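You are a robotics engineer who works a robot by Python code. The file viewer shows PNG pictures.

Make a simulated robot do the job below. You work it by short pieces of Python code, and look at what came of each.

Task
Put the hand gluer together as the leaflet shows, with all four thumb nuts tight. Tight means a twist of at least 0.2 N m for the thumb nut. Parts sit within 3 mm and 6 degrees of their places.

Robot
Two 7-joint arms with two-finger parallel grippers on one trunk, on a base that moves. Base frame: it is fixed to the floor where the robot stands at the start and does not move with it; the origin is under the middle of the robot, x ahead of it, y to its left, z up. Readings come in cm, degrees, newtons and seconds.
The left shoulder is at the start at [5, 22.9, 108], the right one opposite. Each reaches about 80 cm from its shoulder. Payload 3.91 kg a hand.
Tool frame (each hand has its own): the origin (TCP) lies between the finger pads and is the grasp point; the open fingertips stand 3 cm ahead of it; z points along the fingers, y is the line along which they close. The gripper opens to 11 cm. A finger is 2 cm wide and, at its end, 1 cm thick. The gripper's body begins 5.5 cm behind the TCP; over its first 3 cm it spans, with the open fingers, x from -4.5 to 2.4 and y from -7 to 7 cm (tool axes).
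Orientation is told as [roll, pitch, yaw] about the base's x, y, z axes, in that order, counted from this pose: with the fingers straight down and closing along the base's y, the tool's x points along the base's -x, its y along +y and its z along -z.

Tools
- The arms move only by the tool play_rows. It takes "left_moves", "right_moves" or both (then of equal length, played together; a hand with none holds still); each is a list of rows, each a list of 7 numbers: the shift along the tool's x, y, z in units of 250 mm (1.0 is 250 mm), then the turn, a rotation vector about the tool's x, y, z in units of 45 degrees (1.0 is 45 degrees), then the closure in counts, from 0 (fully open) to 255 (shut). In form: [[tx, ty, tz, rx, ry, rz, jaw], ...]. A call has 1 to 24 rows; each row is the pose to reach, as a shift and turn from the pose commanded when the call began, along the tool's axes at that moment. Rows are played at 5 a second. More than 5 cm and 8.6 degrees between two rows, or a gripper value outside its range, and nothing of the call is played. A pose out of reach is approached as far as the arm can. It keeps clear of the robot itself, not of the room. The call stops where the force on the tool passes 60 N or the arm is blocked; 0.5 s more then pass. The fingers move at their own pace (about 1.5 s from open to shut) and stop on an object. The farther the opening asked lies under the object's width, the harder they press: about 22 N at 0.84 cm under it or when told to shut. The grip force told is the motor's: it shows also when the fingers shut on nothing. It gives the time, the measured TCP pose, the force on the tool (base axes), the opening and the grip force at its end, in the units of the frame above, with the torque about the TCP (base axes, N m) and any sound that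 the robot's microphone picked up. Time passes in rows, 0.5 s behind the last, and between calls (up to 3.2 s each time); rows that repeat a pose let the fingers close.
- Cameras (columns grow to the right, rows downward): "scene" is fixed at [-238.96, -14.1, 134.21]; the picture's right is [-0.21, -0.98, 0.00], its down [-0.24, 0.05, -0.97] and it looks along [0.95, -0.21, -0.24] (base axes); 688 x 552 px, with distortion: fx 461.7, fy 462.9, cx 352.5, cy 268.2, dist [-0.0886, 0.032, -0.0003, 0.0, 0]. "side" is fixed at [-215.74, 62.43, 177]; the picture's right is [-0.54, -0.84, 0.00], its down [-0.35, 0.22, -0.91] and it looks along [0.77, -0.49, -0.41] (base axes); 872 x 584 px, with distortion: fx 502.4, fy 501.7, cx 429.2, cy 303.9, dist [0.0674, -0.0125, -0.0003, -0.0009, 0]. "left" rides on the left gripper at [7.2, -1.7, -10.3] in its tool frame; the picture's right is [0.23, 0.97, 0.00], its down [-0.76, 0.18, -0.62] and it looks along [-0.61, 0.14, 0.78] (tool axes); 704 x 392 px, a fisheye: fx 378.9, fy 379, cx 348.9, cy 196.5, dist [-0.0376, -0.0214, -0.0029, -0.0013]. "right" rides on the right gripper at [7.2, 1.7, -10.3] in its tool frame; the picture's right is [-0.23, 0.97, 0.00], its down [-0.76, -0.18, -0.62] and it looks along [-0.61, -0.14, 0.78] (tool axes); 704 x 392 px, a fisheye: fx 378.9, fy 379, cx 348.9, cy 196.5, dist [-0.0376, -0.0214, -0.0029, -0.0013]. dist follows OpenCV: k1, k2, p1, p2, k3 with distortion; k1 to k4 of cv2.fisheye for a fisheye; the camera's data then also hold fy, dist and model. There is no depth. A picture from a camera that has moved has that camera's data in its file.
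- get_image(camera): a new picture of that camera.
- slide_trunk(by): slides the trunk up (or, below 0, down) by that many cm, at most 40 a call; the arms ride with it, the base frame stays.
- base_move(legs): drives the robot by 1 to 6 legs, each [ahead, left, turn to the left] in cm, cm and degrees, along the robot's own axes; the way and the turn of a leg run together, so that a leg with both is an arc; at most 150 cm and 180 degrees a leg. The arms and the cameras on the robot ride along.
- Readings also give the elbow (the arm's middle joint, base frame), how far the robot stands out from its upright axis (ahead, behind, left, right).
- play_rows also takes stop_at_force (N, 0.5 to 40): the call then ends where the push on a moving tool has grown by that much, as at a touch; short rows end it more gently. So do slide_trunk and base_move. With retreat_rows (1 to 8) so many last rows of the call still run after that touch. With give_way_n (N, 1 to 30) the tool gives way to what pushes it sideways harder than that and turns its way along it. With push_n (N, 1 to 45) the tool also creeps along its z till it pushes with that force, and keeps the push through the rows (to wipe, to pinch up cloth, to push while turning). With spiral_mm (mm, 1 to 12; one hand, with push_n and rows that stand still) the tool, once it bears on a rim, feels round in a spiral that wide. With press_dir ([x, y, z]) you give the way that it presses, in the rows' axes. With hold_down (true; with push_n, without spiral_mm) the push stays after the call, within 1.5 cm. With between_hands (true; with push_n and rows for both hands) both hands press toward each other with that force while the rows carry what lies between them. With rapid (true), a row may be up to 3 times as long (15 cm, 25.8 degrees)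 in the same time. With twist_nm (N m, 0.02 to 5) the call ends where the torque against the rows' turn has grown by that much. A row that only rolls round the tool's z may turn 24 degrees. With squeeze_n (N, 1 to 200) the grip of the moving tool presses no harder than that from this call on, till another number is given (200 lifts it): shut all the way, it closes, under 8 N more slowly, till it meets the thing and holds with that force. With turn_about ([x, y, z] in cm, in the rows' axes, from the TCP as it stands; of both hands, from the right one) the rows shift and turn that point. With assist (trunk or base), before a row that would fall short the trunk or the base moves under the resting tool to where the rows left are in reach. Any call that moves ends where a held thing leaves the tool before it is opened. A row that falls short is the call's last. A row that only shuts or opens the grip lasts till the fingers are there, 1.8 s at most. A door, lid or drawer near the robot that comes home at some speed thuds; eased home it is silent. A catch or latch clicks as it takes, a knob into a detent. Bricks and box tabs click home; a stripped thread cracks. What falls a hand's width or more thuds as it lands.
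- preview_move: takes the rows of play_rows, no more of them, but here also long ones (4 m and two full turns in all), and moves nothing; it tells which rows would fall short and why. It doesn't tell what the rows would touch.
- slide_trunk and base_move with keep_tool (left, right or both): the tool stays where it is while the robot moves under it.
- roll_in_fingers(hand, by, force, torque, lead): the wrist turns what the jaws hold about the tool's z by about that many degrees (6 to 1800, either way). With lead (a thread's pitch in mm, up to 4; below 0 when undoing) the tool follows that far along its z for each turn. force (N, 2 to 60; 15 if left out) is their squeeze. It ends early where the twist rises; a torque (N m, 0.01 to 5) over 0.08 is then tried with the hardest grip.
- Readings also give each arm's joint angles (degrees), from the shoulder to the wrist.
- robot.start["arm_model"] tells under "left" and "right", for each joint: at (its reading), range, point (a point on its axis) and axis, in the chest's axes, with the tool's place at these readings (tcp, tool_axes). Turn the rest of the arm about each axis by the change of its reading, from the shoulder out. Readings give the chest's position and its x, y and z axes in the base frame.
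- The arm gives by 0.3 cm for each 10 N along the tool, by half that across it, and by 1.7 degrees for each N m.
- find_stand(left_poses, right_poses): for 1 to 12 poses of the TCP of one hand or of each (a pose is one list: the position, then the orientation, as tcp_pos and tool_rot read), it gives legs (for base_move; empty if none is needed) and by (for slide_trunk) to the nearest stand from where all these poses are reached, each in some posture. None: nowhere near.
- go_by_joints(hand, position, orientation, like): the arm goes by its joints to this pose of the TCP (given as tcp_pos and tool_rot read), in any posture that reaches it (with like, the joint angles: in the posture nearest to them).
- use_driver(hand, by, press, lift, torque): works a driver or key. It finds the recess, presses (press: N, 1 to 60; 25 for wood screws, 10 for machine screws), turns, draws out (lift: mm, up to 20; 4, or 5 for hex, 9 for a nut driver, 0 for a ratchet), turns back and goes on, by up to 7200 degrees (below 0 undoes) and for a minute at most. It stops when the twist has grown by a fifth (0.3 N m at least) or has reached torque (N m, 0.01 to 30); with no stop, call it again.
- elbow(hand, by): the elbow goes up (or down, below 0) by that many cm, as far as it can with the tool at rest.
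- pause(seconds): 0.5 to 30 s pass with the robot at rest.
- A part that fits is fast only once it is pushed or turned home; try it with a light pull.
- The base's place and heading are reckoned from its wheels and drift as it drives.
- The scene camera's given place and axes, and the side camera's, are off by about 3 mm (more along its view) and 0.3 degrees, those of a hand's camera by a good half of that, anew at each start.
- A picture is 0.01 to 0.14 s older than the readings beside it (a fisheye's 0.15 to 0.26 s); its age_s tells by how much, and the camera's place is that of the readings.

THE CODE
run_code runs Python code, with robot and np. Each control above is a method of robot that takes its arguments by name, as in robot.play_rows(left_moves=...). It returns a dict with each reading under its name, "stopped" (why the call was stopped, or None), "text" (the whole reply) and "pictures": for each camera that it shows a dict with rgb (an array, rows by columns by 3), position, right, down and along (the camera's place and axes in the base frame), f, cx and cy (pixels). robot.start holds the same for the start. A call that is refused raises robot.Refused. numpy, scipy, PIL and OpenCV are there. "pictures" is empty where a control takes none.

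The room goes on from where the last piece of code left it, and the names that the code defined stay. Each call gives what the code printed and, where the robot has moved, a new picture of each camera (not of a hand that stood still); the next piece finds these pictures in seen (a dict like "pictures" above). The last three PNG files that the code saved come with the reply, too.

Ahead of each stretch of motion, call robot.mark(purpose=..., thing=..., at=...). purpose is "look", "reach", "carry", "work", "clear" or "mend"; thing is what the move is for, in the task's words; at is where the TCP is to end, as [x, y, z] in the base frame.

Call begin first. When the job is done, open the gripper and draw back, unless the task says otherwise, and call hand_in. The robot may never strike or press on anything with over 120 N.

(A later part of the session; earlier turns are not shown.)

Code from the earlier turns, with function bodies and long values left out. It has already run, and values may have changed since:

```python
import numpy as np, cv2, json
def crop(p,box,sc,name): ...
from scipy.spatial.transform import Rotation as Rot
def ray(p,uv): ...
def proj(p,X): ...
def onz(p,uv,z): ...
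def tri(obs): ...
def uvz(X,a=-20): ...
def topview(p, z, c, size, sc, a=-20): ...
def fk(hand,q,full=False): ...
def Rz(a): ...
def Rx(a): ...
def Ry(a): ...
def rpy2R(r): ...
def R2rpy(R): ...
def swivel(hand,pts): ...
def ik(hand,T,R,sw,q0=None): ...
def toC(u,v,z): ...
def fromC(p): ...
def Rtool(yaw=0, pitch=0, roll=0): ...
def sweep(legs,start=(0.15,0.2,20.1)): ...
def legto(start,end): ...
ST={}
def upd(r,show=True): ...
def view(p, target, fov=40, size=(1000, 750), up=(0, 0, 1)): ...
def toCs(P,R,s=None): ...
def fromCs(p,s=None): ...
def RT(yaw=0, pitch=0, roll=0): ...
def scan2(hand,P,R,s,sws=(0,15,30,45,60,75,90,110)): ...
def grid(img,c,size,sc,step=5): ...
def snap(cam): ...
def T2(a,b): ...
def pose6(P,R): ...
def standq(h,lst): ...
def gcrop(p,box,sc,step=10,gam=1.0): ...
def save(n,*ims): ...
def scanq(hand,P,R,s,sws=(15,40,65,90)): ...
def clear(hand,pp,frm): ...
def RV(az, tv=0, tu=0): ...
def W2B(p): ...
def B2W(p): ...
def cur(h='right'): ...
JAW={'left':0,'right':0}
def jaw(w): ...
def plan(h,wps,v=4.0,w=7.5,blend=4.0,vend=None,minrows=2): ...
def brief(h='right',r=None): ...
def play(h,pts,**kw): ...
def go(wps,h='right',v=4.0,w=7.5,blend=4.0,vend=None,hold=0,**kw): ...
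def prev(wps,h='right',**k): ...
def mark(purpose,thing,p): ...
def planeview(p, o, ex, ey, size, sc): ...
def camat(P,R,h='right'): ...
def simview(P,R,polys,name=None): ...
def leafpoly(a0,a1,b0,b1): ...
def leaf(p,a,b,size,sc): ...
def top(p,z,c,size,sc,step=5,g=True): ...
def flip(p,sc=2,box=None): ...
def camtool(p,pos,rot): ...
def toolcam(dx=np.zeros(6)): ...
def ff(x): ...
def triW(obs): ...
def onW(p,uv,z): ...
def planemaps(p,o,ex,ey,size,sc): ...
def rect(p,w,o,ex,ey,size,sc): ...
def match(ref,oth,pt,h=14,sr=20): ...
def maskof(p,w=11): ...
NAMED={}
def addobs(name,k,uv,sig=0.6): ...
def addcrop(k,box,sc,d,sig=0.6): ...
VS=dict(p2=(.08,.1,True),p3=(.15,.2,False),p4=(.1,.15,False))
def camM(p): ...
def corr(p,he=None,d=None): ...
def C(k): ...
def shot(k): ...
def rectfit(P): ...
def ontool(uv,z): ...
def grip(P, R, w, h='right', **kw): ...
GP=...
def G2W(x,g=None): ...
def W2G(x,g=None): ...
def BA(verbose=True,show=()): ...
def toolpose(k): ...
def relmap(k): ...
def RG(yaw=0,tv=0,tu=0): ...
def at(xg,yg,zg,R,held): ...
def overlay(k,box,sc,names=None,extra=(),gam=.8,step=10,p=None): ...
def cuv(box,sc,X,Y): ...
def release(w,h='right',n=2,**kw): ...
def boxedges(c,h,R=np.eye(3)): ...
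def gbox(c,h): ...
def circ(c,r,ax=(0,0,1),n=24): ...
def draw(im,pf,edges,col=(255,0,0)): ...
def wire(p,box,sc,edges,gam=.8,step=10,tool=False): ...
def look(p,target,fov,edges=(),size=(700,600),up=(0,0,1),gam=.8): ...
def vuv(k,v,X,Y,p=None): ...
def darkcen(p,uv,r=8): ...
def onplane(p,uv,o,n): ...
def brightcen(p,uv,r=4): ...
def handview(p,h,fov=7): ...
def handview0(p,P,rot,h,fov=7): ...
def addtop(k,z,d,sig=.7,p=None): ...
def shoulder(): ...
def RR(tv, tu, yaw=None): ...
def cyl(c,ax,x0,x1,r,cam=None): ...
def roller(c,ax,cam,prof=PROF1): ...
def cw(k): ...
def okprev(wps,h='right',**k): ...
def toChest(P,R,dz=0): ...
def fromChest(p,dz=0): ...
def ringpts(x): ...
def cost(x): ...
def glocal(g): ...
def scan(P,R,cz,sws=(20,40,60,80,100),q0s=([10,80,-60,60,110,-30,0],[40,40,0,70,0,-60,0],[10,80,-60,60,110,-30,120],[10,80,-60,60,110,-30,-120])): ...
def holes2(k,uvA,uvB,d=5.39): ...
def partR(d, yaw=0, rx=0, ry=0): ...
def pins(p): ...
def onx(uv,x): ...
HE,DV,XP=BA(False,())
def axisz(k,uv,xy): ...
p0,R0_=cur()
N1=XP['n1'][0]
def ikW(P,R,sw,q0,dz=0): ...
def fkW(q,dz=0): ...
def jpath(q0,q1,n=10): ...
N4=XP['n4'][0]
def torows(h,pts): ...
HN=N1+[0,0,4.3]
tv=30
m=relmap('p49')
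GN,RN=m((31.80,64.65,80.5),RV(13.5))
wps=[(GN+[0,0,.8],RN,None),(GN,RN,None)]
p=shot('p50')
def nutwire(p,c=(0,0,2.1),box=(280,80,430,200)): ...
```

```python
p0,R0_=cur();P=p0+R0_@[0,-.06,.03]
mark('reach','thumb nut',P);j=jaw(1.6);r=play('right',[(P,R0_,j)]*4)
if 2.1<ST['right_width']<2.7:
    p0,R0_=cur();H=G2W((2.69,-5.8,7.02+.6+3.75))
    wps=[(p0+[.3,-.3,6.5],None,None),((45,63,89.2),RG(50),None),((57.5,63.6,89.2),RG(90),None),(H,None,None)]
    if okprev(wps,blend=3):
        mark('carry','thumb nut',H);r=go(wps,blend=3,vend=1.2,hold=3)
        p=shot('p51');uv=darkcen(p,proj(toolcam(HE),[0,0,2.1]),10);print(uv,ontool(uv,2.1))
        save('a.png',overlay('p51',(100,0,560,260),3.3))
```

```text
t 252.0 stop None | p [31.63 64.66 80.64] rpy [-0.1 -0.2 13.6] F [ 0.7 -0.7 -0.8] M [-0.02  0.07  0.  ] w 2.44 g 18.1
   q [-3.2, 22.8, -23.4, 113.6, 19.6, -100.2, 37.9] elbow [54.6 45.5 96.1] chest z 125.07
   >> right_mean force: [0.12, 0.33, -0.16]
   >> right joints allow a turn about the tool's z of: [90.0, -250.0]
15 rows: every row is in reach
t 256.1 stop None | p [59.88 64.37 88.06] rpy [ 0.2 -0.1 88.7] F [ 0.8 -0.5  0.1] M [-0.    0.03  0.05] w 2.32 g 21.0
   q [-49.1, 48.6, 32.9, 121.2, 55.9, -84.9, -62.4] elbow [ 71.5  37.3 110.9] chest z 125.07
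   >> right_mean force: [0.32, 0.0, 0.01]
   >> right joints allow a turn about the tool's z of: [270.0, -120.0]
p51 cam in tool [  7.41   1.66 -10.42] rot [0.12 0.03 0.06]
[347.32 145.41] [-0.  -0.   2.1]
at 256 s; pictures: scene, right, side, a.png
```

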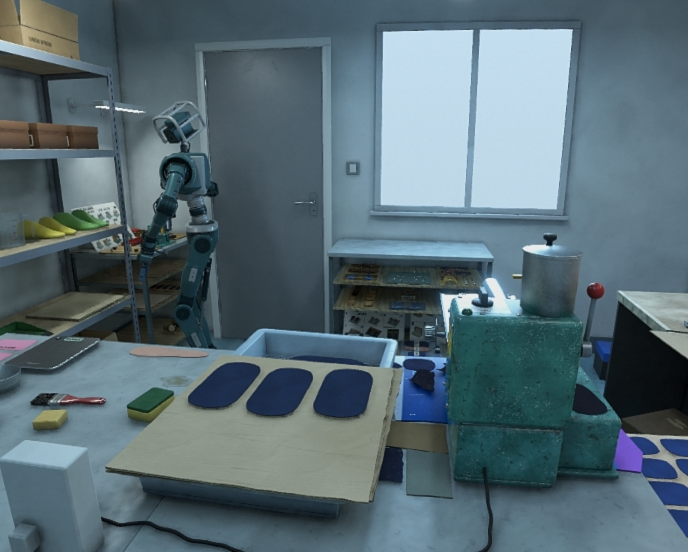

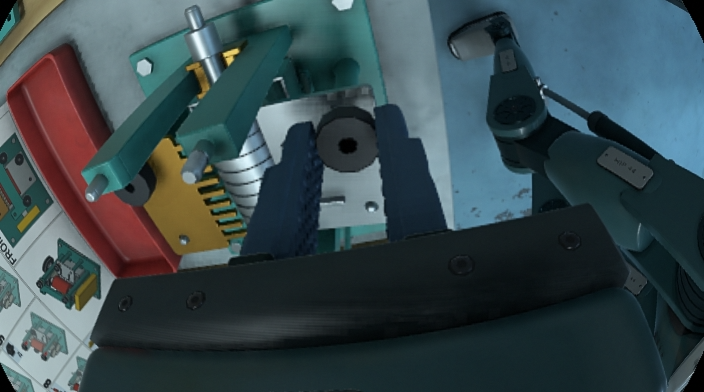

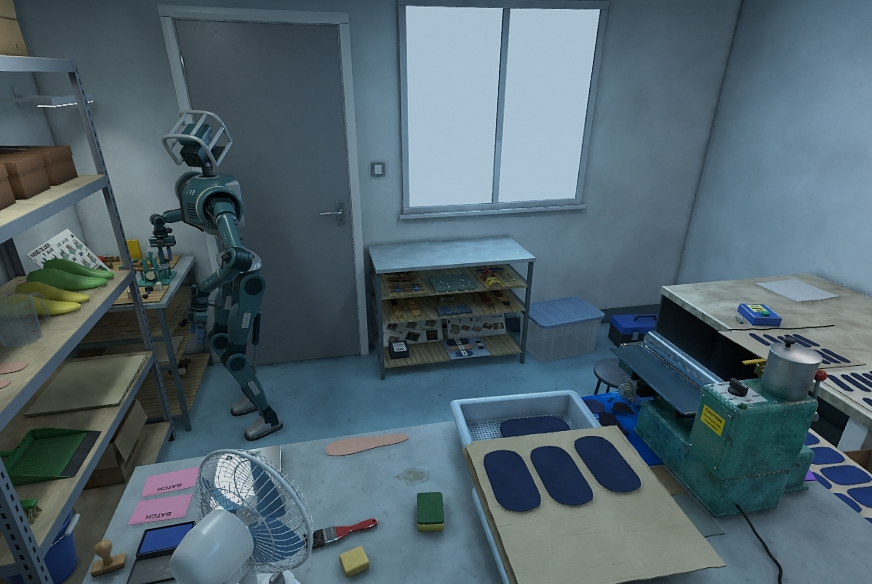

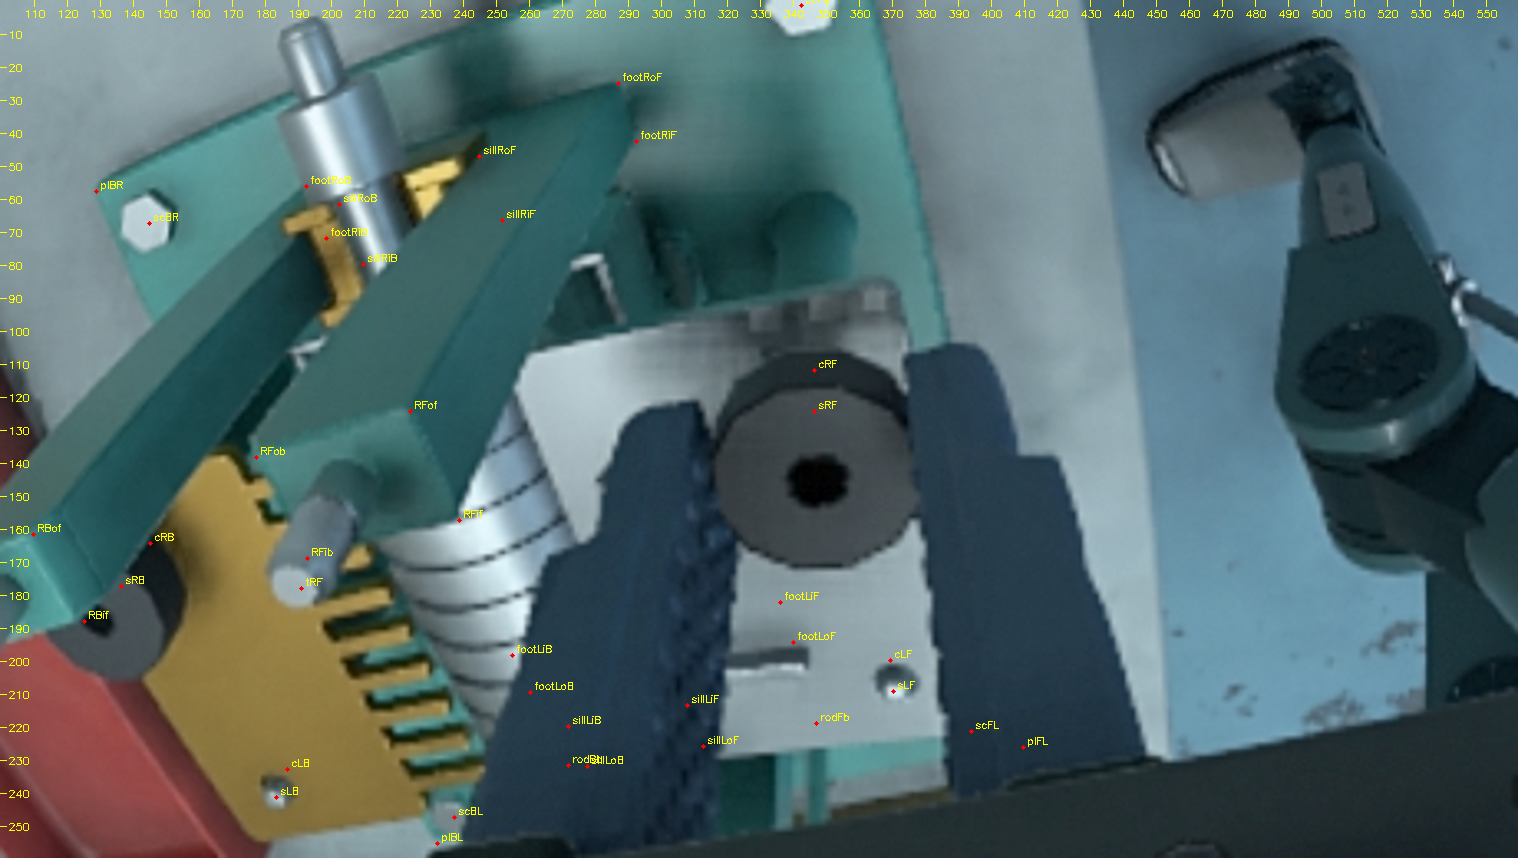

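```python
k='p51';VS[k]=(.11,.18,False)
addcrop(k,(100,0),3.3,dict(scBR=(145,224),plBR=(95,190),footRoF=(618,83),RFof=(408,409),RFob=(255,456),RFif=(458,520),tRF=(293,586),sLF=(893,693),sLB=(275,797)),sig=.8)
HE,DV,XP=BA(False,());pt,Rt=toolpose(k);NB=np.array([0,0,3.72]);print(DV[k],W2G(pt+Rt@NB),Rz(-GP['yaw'])@Rt[:,2])
print('back nut top',axisz(k,cuv((100,0),3.3,101,618),(2.69,5.8)))
m=relmap(k);Rn=RG(90)
A=m(at(2.69,-5.8,7.3,Rn,NB),Rn);B=m(at(2.69,-5.8,6.1,Rn,NB),Rn)
wps=[(A[0],A[1],None),(B[0],B[1],None)]
if np.linalg.norm(W2G(pt+Rt@NB)[:2]-[2.69,-5.8])<.35:
    mark('carry','thumb nut',B[0]+[0,0,.5]);r=go(wps,v=.22,blend=.1,stop_at_force=3,hold=1)
    p=shot('p52');pt,Rt=toolpose('p52');print(W2G(pt+Rt@NB));uv=darkcen(p,proj(toolcam(HE),[0,0,2.1]),10);print(uv,ontool(uv,2.1))
    save('a.png',overlay('p52',(80,0,440,270),4))
```

```text
[-0.03  0.02 -0.03 -0.02 -0.05  0.03] [ 2.84 -5.88  7.48] [-0. -0. -1.]
back nut top (np.float64(7.82999999999994), np.float64(0.8112994064073823))
t 257.7 stop stopped in row 5 (right hand): the force on the tool changed by as much as was asked; the commanded pose now lies on the row's line, as far along as the tool got | p [59.81 64.63 87.7 ] rpy [ 0.2 -0.1 88.7] F [ 1.1 -0.6 -0.4] M [ 0.    0.02 -0.01] w 2.32 g 21.8
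   q [-48.7, 48.8, 31.9, 120.8, 55.6, -84.5, -62.2] elbow [ 71.8  37.3 110.9] chest z 125.06
   >> right joints allow a turn about the tool's z of: [270.0, -120.0]
   >> stopped in row 5 (right hand): the force on the tool changed by as much as was asked; the commanded pose now lies on the row's line, as far along as the tool got
p52 cam in tool [  7.42   1.73 -10.5 ] rot [0.15 0.03 0.13]
[ 2.8  -5.68  7.24]
[347.35 145.43] [-0.  -0.   2.1]
at 258 s; pictures: scene, right, side, a.png
```

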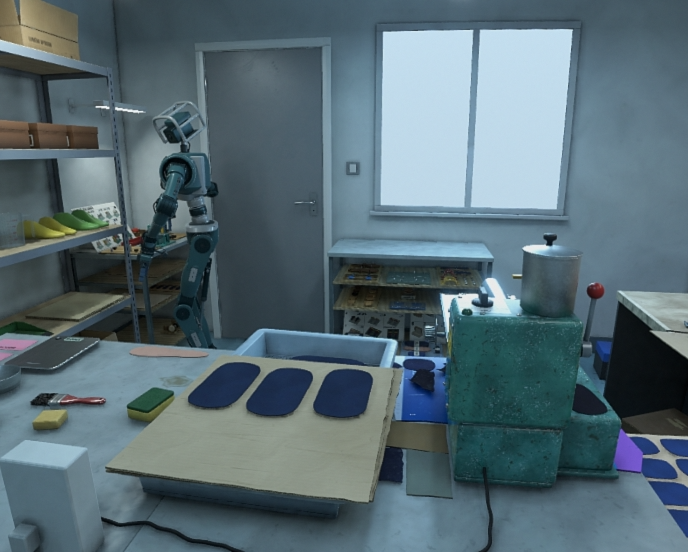

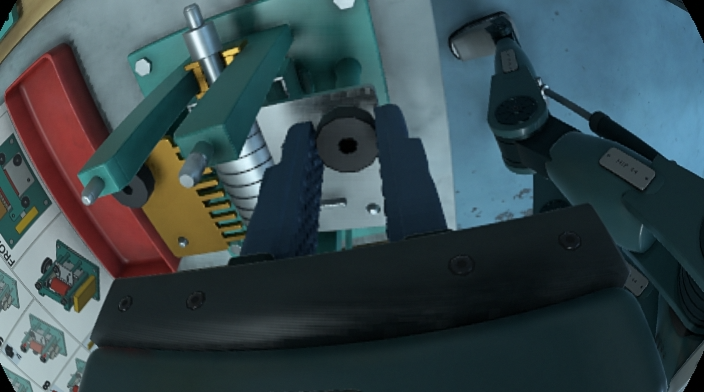

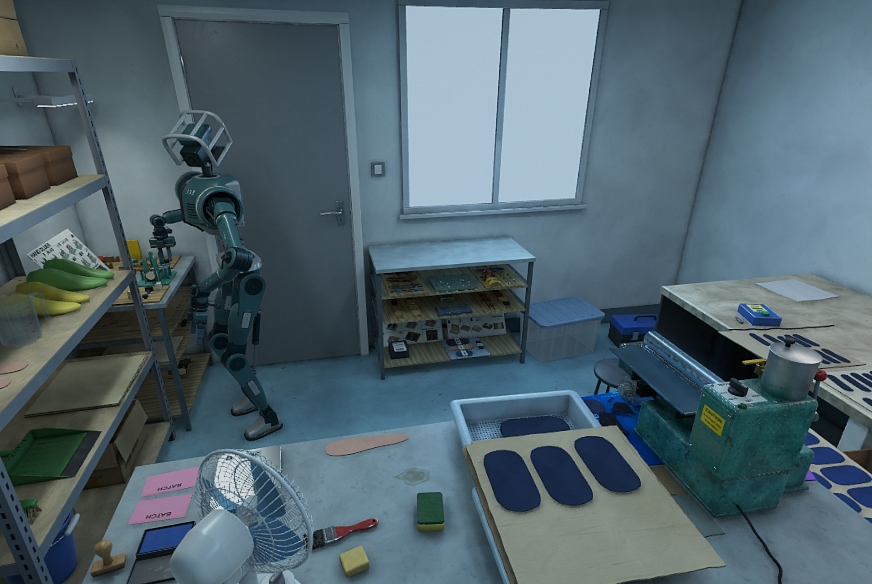

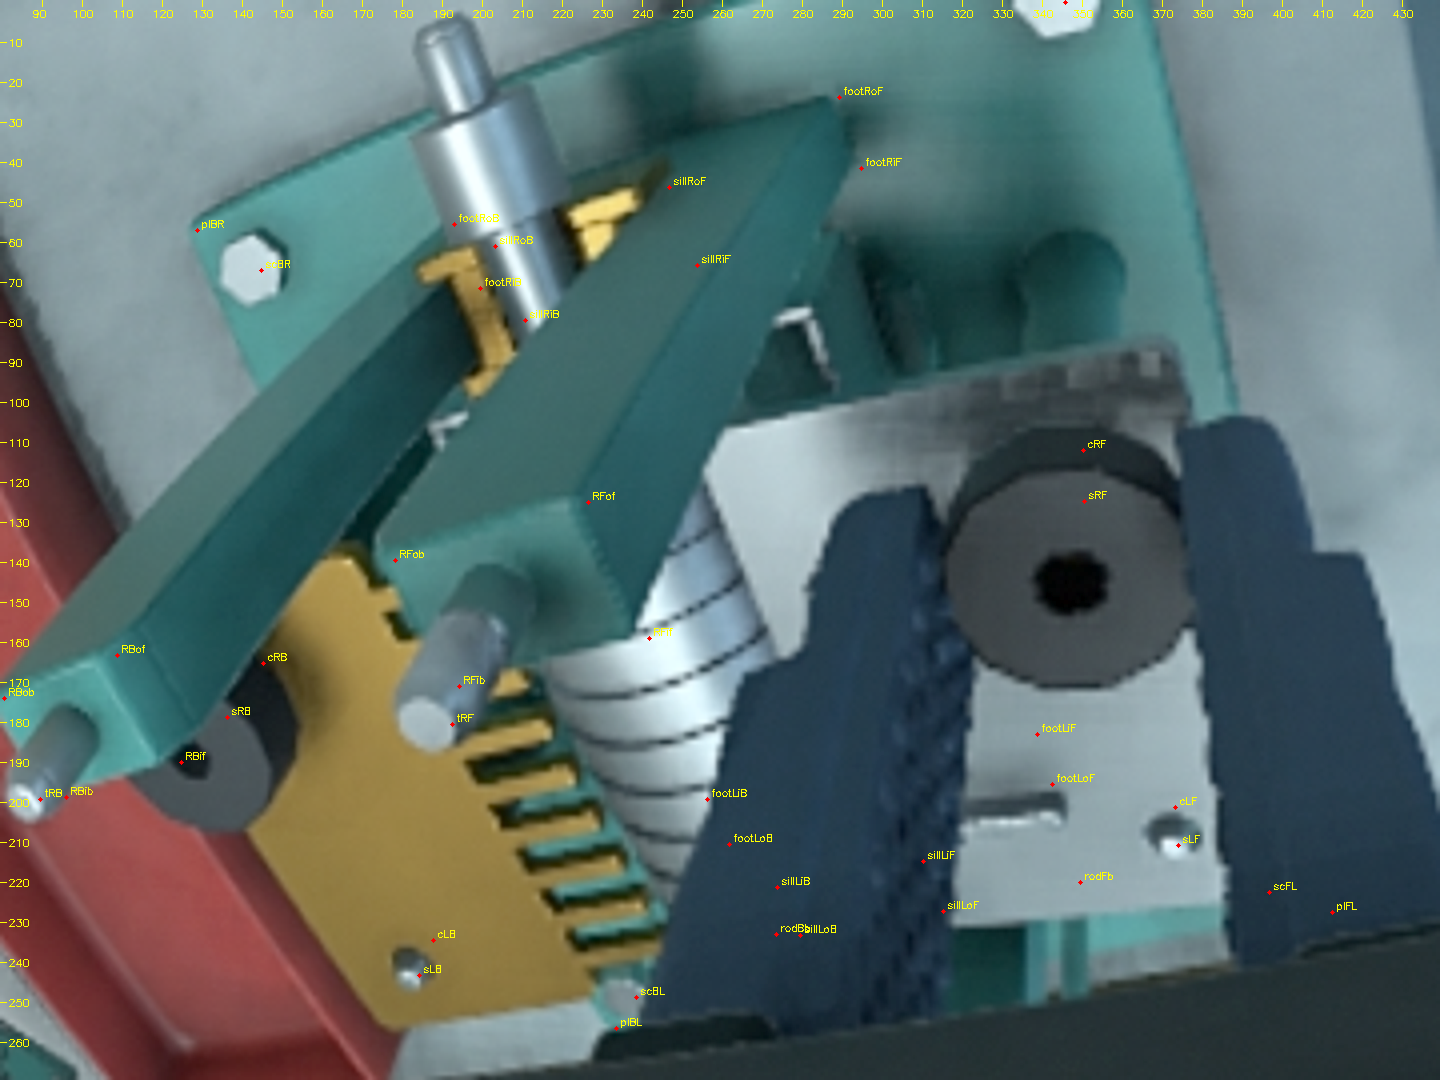

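```python
k='p52';VS[k]=(.11,.18,False)
addcrop(k,(80,0),4,dict(scBR=(251,271),plBR=(188,228),footRoF=(831,94),RFof=(574,497),RFob=(375,554),RFif=(634,636),tRF=(428,723),sLF=(1175,846),sLB=(410,974),tRB=(22,798)),sig=.7)
HE,DV,XP=BA(False,());pt,Rt=toolpose(k);print(DV[k],W2G(pt+Rt@NB),Rz(-GP['yaw'])@Rt[:,2])
p=C(k)
save('a.png',wire(p,(300,40,410,230),6,pins(p)))
for k2 in NAMED['sRF']: print(k2,NAMED['sRF'][k2][0]-proj(C(k2),W2B(G2W(glocal(GP)['sRF']))))
print(W2G(onW(C('p34'),(273.0,159.0),GP['z']+7.02)))
```

```text
[-0.12  0.01 -0.11 -0.06 -0.02  0.02] [ 2.69 -5.73  7.12] [-0. -0. -1.]
p5 [-0.7   0.16]
p2 [ 0.51 -0.14]
p9 [-0.28 -0.  ]
p10 [ 0.37 -0.19]
[ 2.75 -5.82  7.02]
at 258 s; pictures: a.png
```

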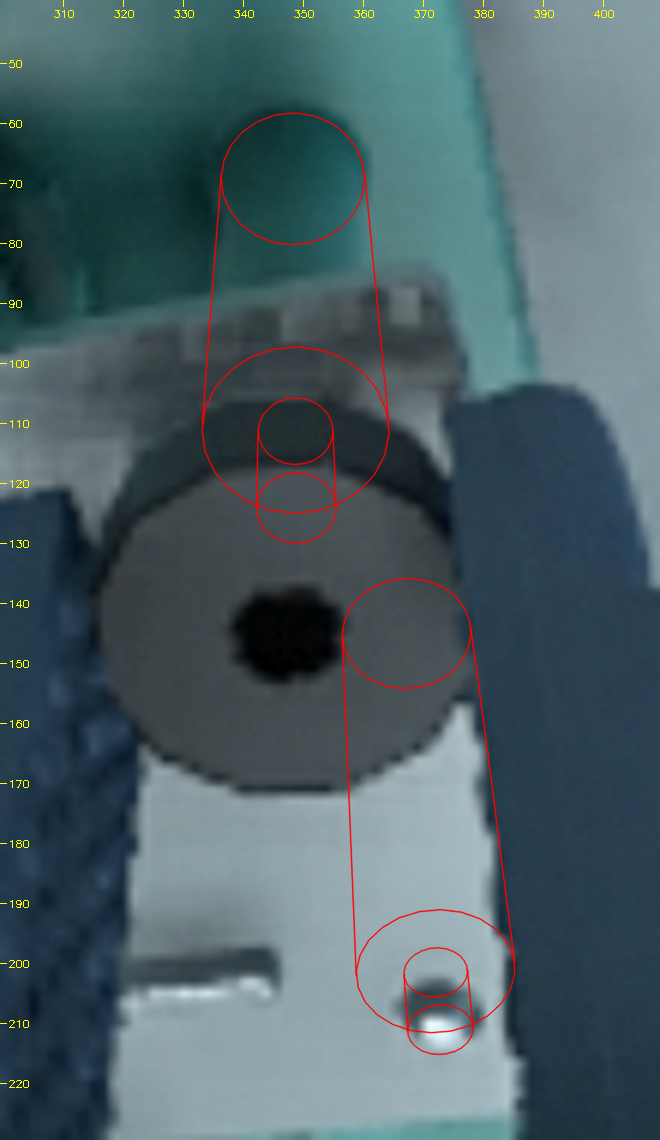

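```python
m=relmap('p52');Rn=RG(90)
A=m(at(2.72,-5.82,7.14,Rn,NB),Rn);B=m(at(2.72,-5.82,6.2,Rn,NB),Rn)
wps=[(A[0],A[1],None),(B[0],B[1],None)]
mark('carry','thumb nut',B[0]+[0,0,.5]);r=go(wps,v=.15,blend=.03,stop_at_force=4,hold=1)
p=shot('p53');pt,Rt=toolpose('p53');print(W2G(pt+Rt@NB));uv=darkcen(p,proj(toolcam(HE),[0,0,2.1]),10);print(uv,ontool(uv,2.1))
save('a.png',overlay('p53',(70,0,440,270),4))
```

```text
t 259.0 stop stopped in row 4 (right hand): the force on the tool changed by as much as was asked; the commanded pose now lies on the row's line, as far along as the tool got | p [59.77 64.42 87.75] rpy [-0.3 -0.1 88.6] F [ 0.8 -0.5  0.9] M [-0.01 -0.    0.01] w 2.32 g 21.8
   q [-49.2, 48.3, 32.3, 121.2, 55.1, -84.1, -62.3] elbow [ 71.6  36.9 110.8] chest z 125.06
   >> right joints allow a turn about the tool's z of: [270.0, -120.0]
   >> stopped in row 4 (right hand): the force on the tool changed by as much as was asked; the commanded pose now lies on the row's line, as far along as the tool got
p53 cam in tool [  7.31   1.65 -10.38] rot [ 0.01 -0.03  0.04]
[ 2.62 -5.84  7.18]
[347.35 145.41] [-0.01 -0.    2.1 ]
at 259 s; pictures: scene, side, a.png
```

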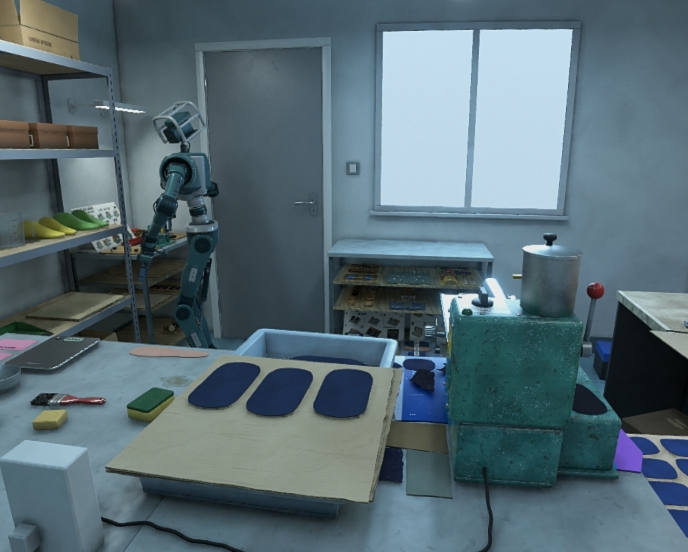

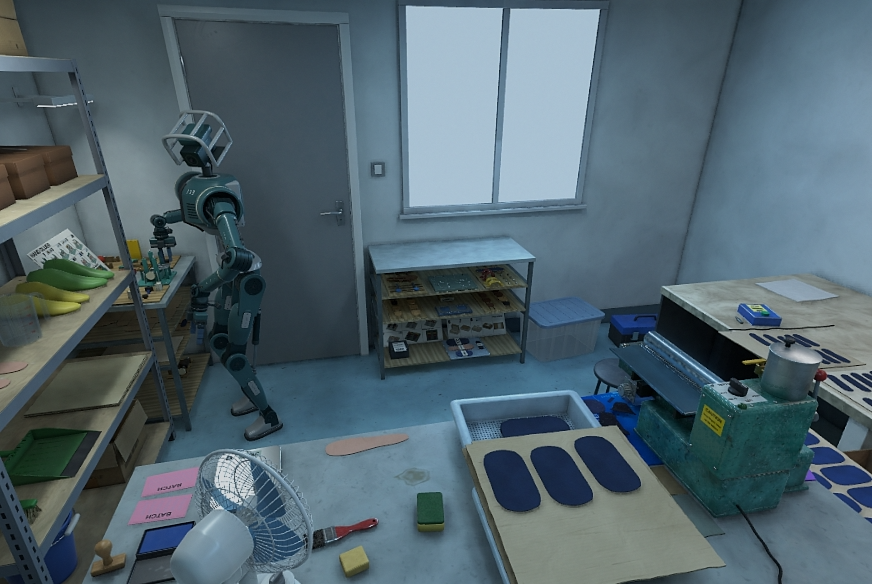

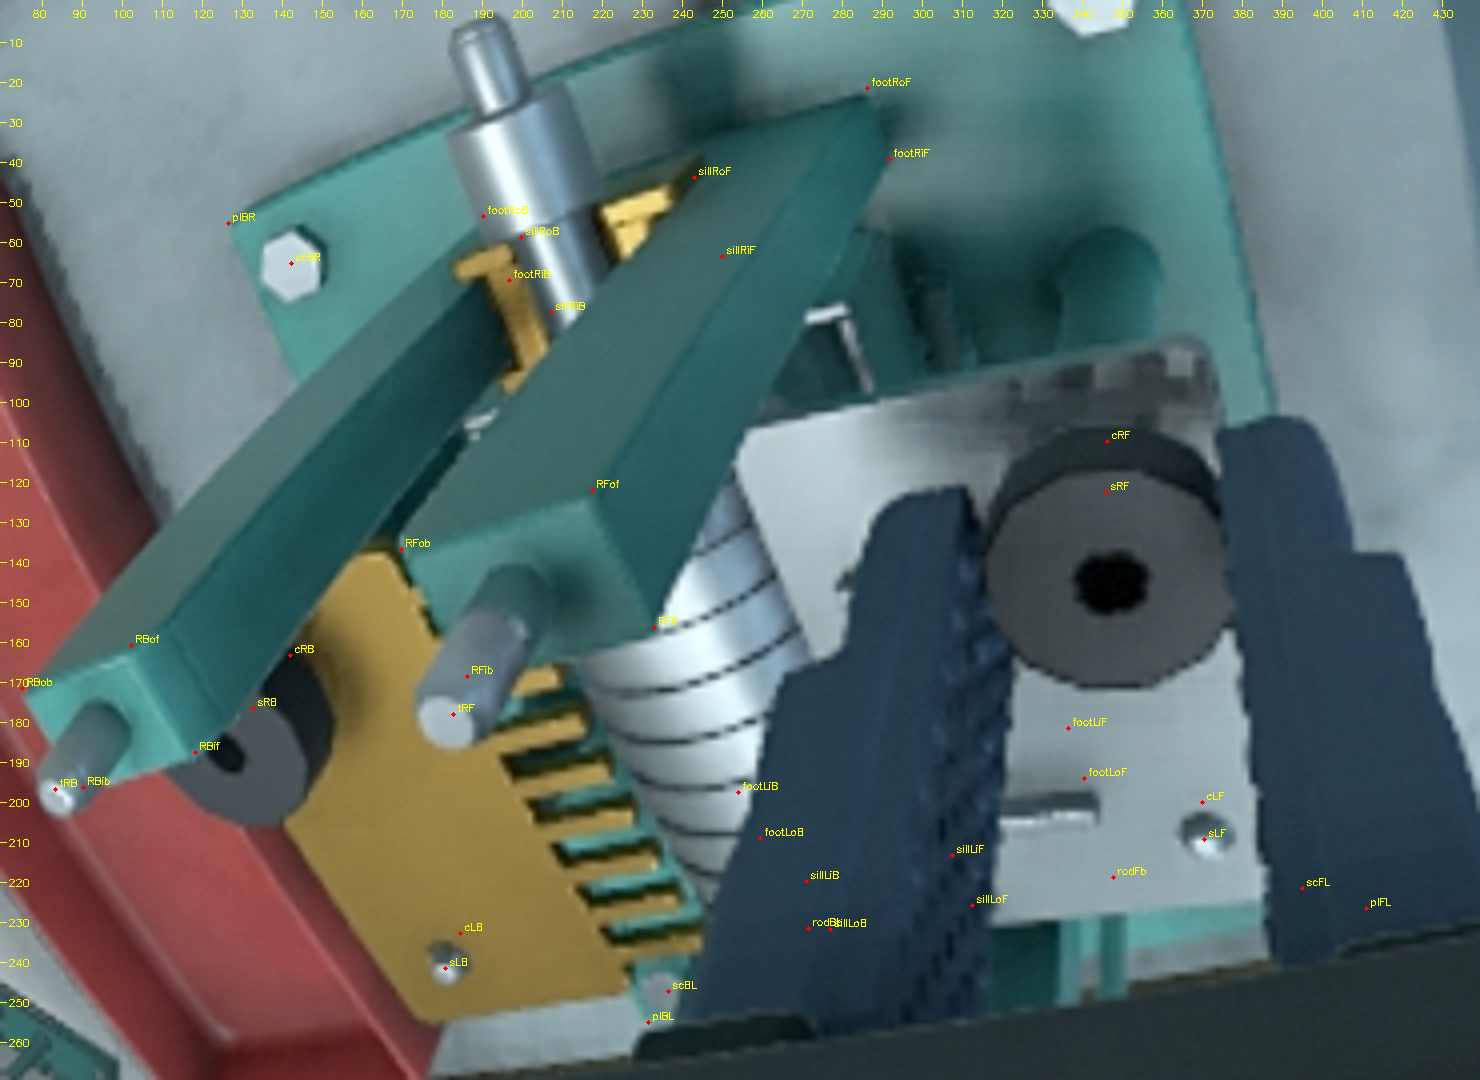

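```python
p0,R0_=cur();mark('carry','thumb nut',p0-[0,0,.45])
r=upd(robot.play_rows(right_moves=[[0,0,0,0,0,0,JAW['right']]]*3,push_n=6,spiral_mm=2.5),False);brief('right',r)
p=shot('p54');pt,Rt=toolpose('p54');print(W2G(pt+Rt@NB));uv=darkcen(p,proj(toolcam(HE),[0,0,2.1]),10);print(uv,ontool(uv,2.1))
save('a.png',overlay('p54',(60,0,440,270),4))
```

```text
t 264.3 stop stopped in row 3 (right hand): it sank and bears again, or is held from two sides; the commanded pose is now the measured one | p [59.86 64.38 87.33] rpy [-0.   0.4 88.8] F [1.6 0.  0.1] M [ 0.   -0.03  0.01] w 2.32 g 21.1
   q [-48.8, 48.6, 31.3, 120.7, 54.5, -83.9, -61.9] elbow [ 71.3  37.1 111. ] chest z 125.05
   >> right_mean force: [0.69, -0.31, 5.48]
   >> right joints allow a turn about the tool's z of: [270.0, -120.0]
   >> the right tool went since the first touch: [0.06, 0.02, -0.33]
   >> stopped in row 3 (right hand): it sank and bears again, or is held from two sides; the commanded pose is now the measured one
p54 cam in tool [  7.29   1.61 -10.48] rot [0.13 0.13 0.26]
[ 2.78 -5.8   6.84]
[347.25 145.25] [-0.  -0.   2.1]
at 264 s; pictures: scene, right, side, a.png
```

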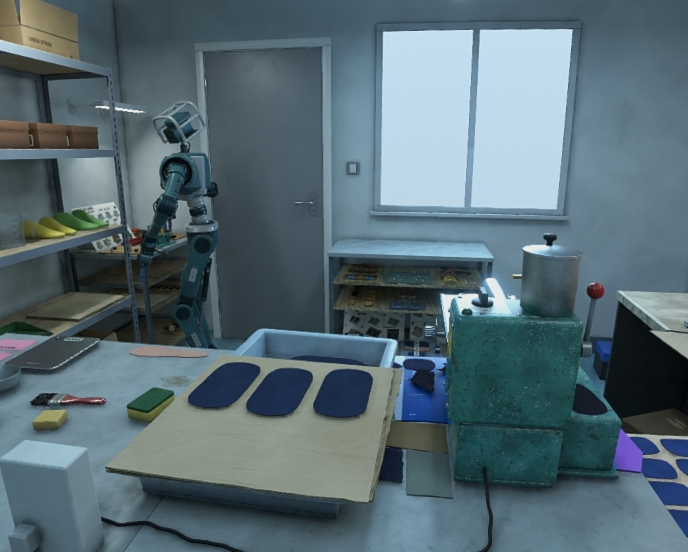

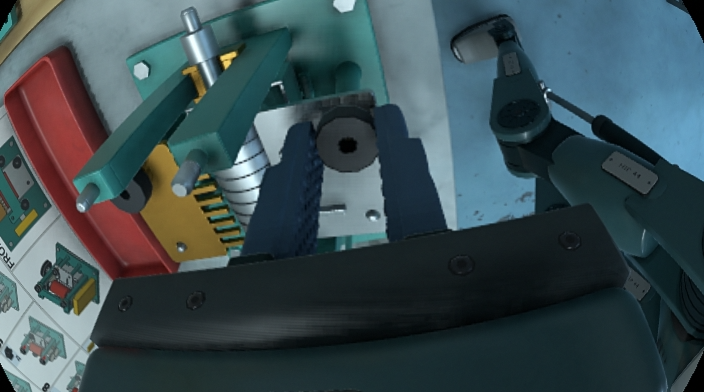

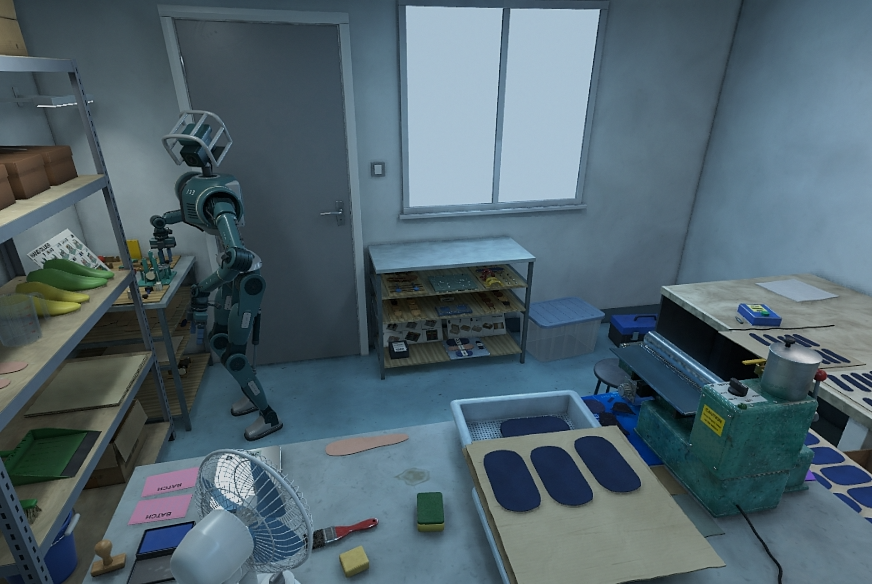

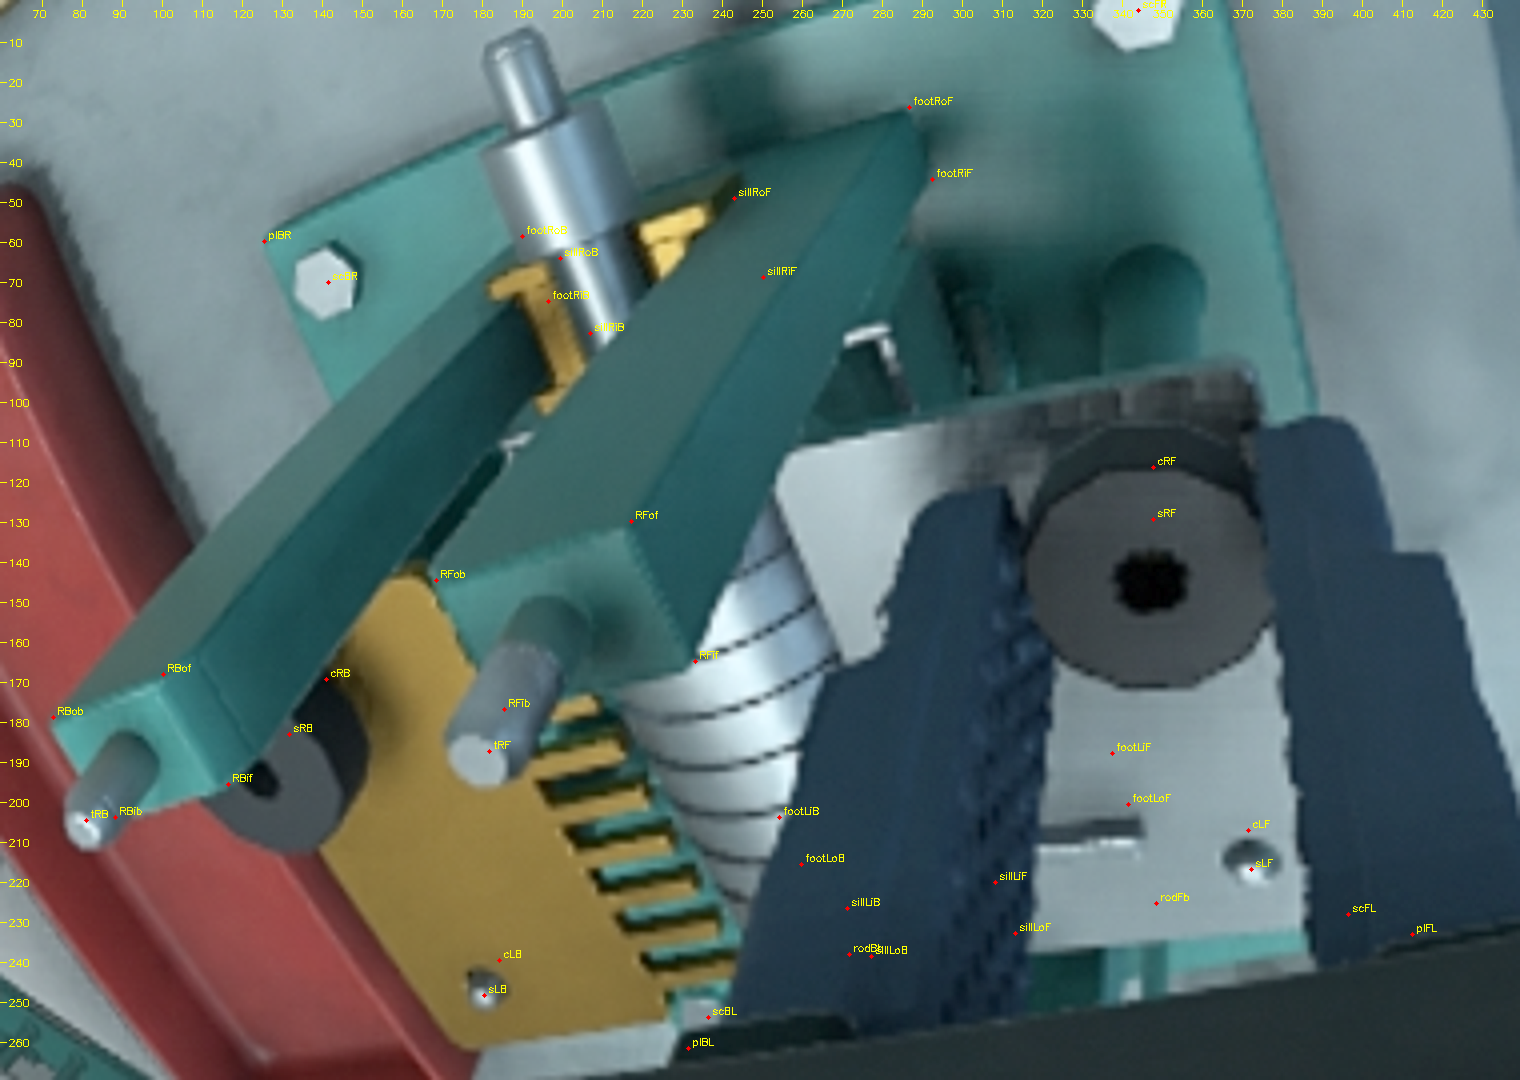

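```python
p0,_=cur();mark('work','thumb nut',p0-[0,0,.45])
r=upd(robot.roll_in_fingers(hand='right',by=1800,force=15,torque=.32,lead=1.0),False);brief('right',r)
p=shot('p55');pt,Rt=toolpose('p55');print(W2G(pt+Rt@NB));save('a.png',overlay('p55',(60,0,640,270),2.6))
```

```text
t 322.4 stop None | p [59.92 64.43 86.77] rpy [  0.3   1.4 158.6] F [0.5 0.1 0.6] M [0.01 0.01 0.  ] w 3.79 g 0.0
   q [-6.4, -0.1, 52.0, 120.6, 5.4, -115.1, 173.6] elbow [46.7 39.6 94. ] chest z 125.11
   >> right_mean force: [0.05, 0.22, -0.13]
   >> fingers rolled: 476.0
   >> strokes: 10
p55 cam in tool [  7.32   1.72 -10.47] rot [0.07 0.12 0.12]
[ 2.84 -5.65  6.27]
at 322 s; pictures: scene, right, side, a.png
```

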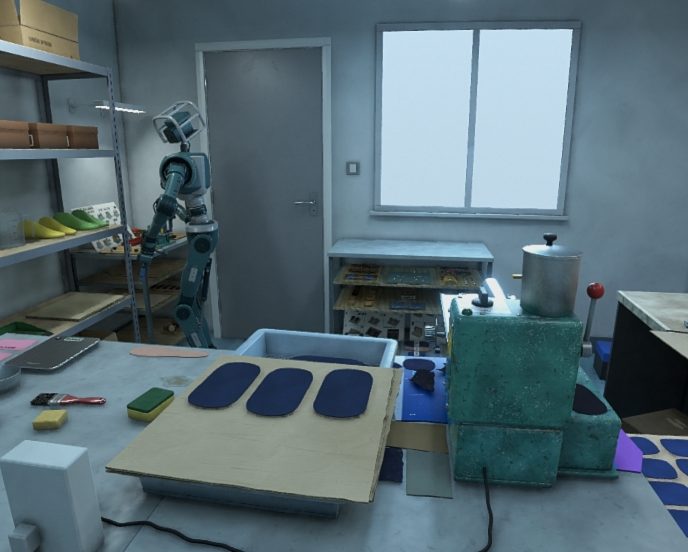

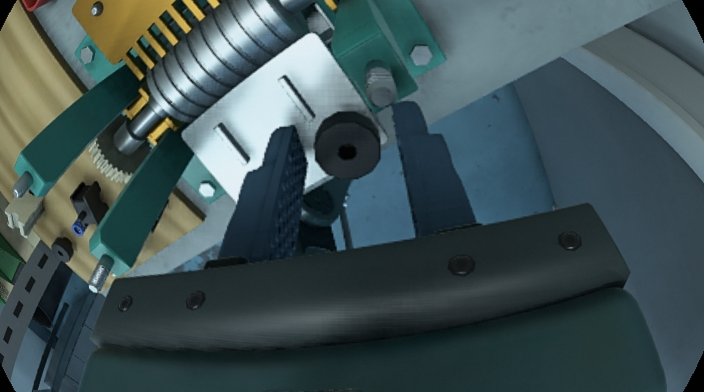

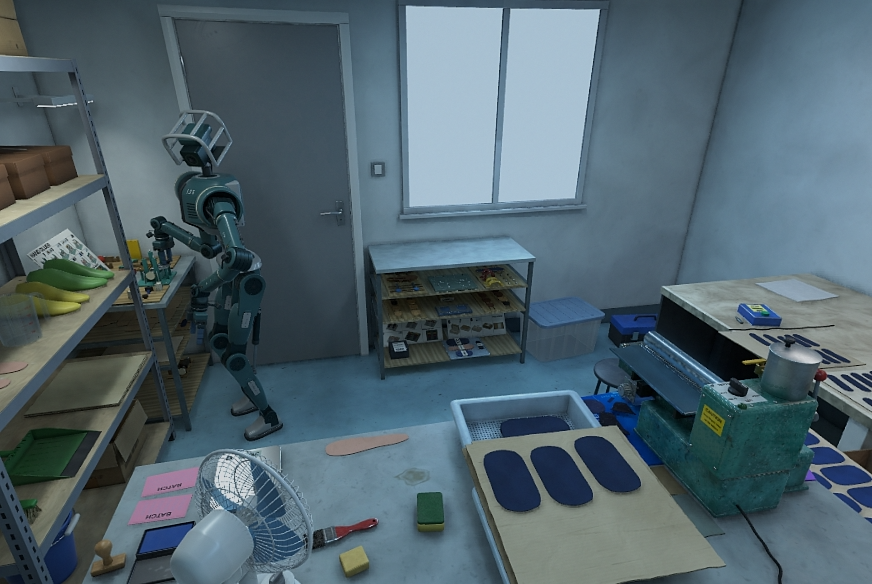

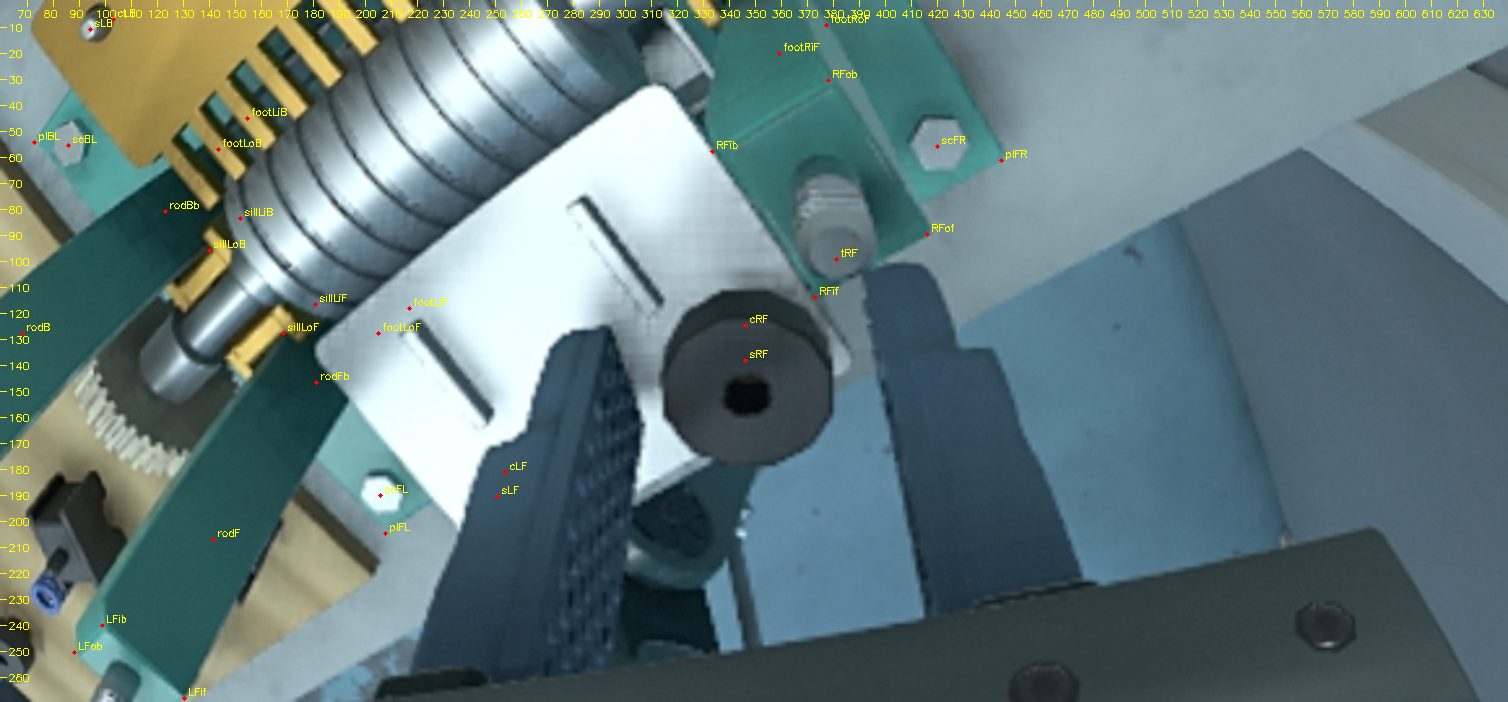

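```python
print(r['text'])
k='p55';VS[k]=(.11,.18,False)
save('a.png',overlay(k,(310,0,460,190),6),overlay(k,(60,170,230,300),5))
```

```text
time: 322.4
left_tcp_pos: [3.15, 41.9, 75.13]
left_tool_rot: [0.2, -15.1, 91.4]
left_force: [0.8, 0.4, 0.0]
left_mean force: [-0.26, -0.12, 0.0]
left_moment: [-0.04, -0.01, 0.0]
left_width: 10.97
left_grip_force: 0.1
left_joint angles: [9.6, 65.9, -71.4, 116.5, 14.6, -52.1, 73.0]
left_elbow: [-17.58, 24.34, 111.12]
right_tcp_pos: [78.34, 40.05, 86.77]
right_tool_rot: [0.3, 1.4, -131.4]
right_force: [0.5, -0.1, 0.6]
right_mean force: [0.05, 0.22, -0.13]
right_moment: [0.01, 0.01, 0.0]
right_width: 3.79
right_grip_force: 0.0
right_joint angles: [-6.4, -0.1, 52.0, 120.6, 5.4, -115.1, 173.6]
right_elbow: [57.44, 21.26, 94.02]
trunk travel left (down, up): [-47.1, 3.2]
robot x, y, heading: [32.79, 17.87, 91.6]
stands out: [29.5, 29.5, 57.1, 54.6]
chest position: [32.99, 17.88, 125.11]
chest axes: [[-0.0282, 0.9996, 0.0], [-0.9996, -0.0282, 0.0], [0.0, 0.0, 1.0]]
fingers rolled: 476.0
strokes: 10
at 322 s; pictures: a.png
```

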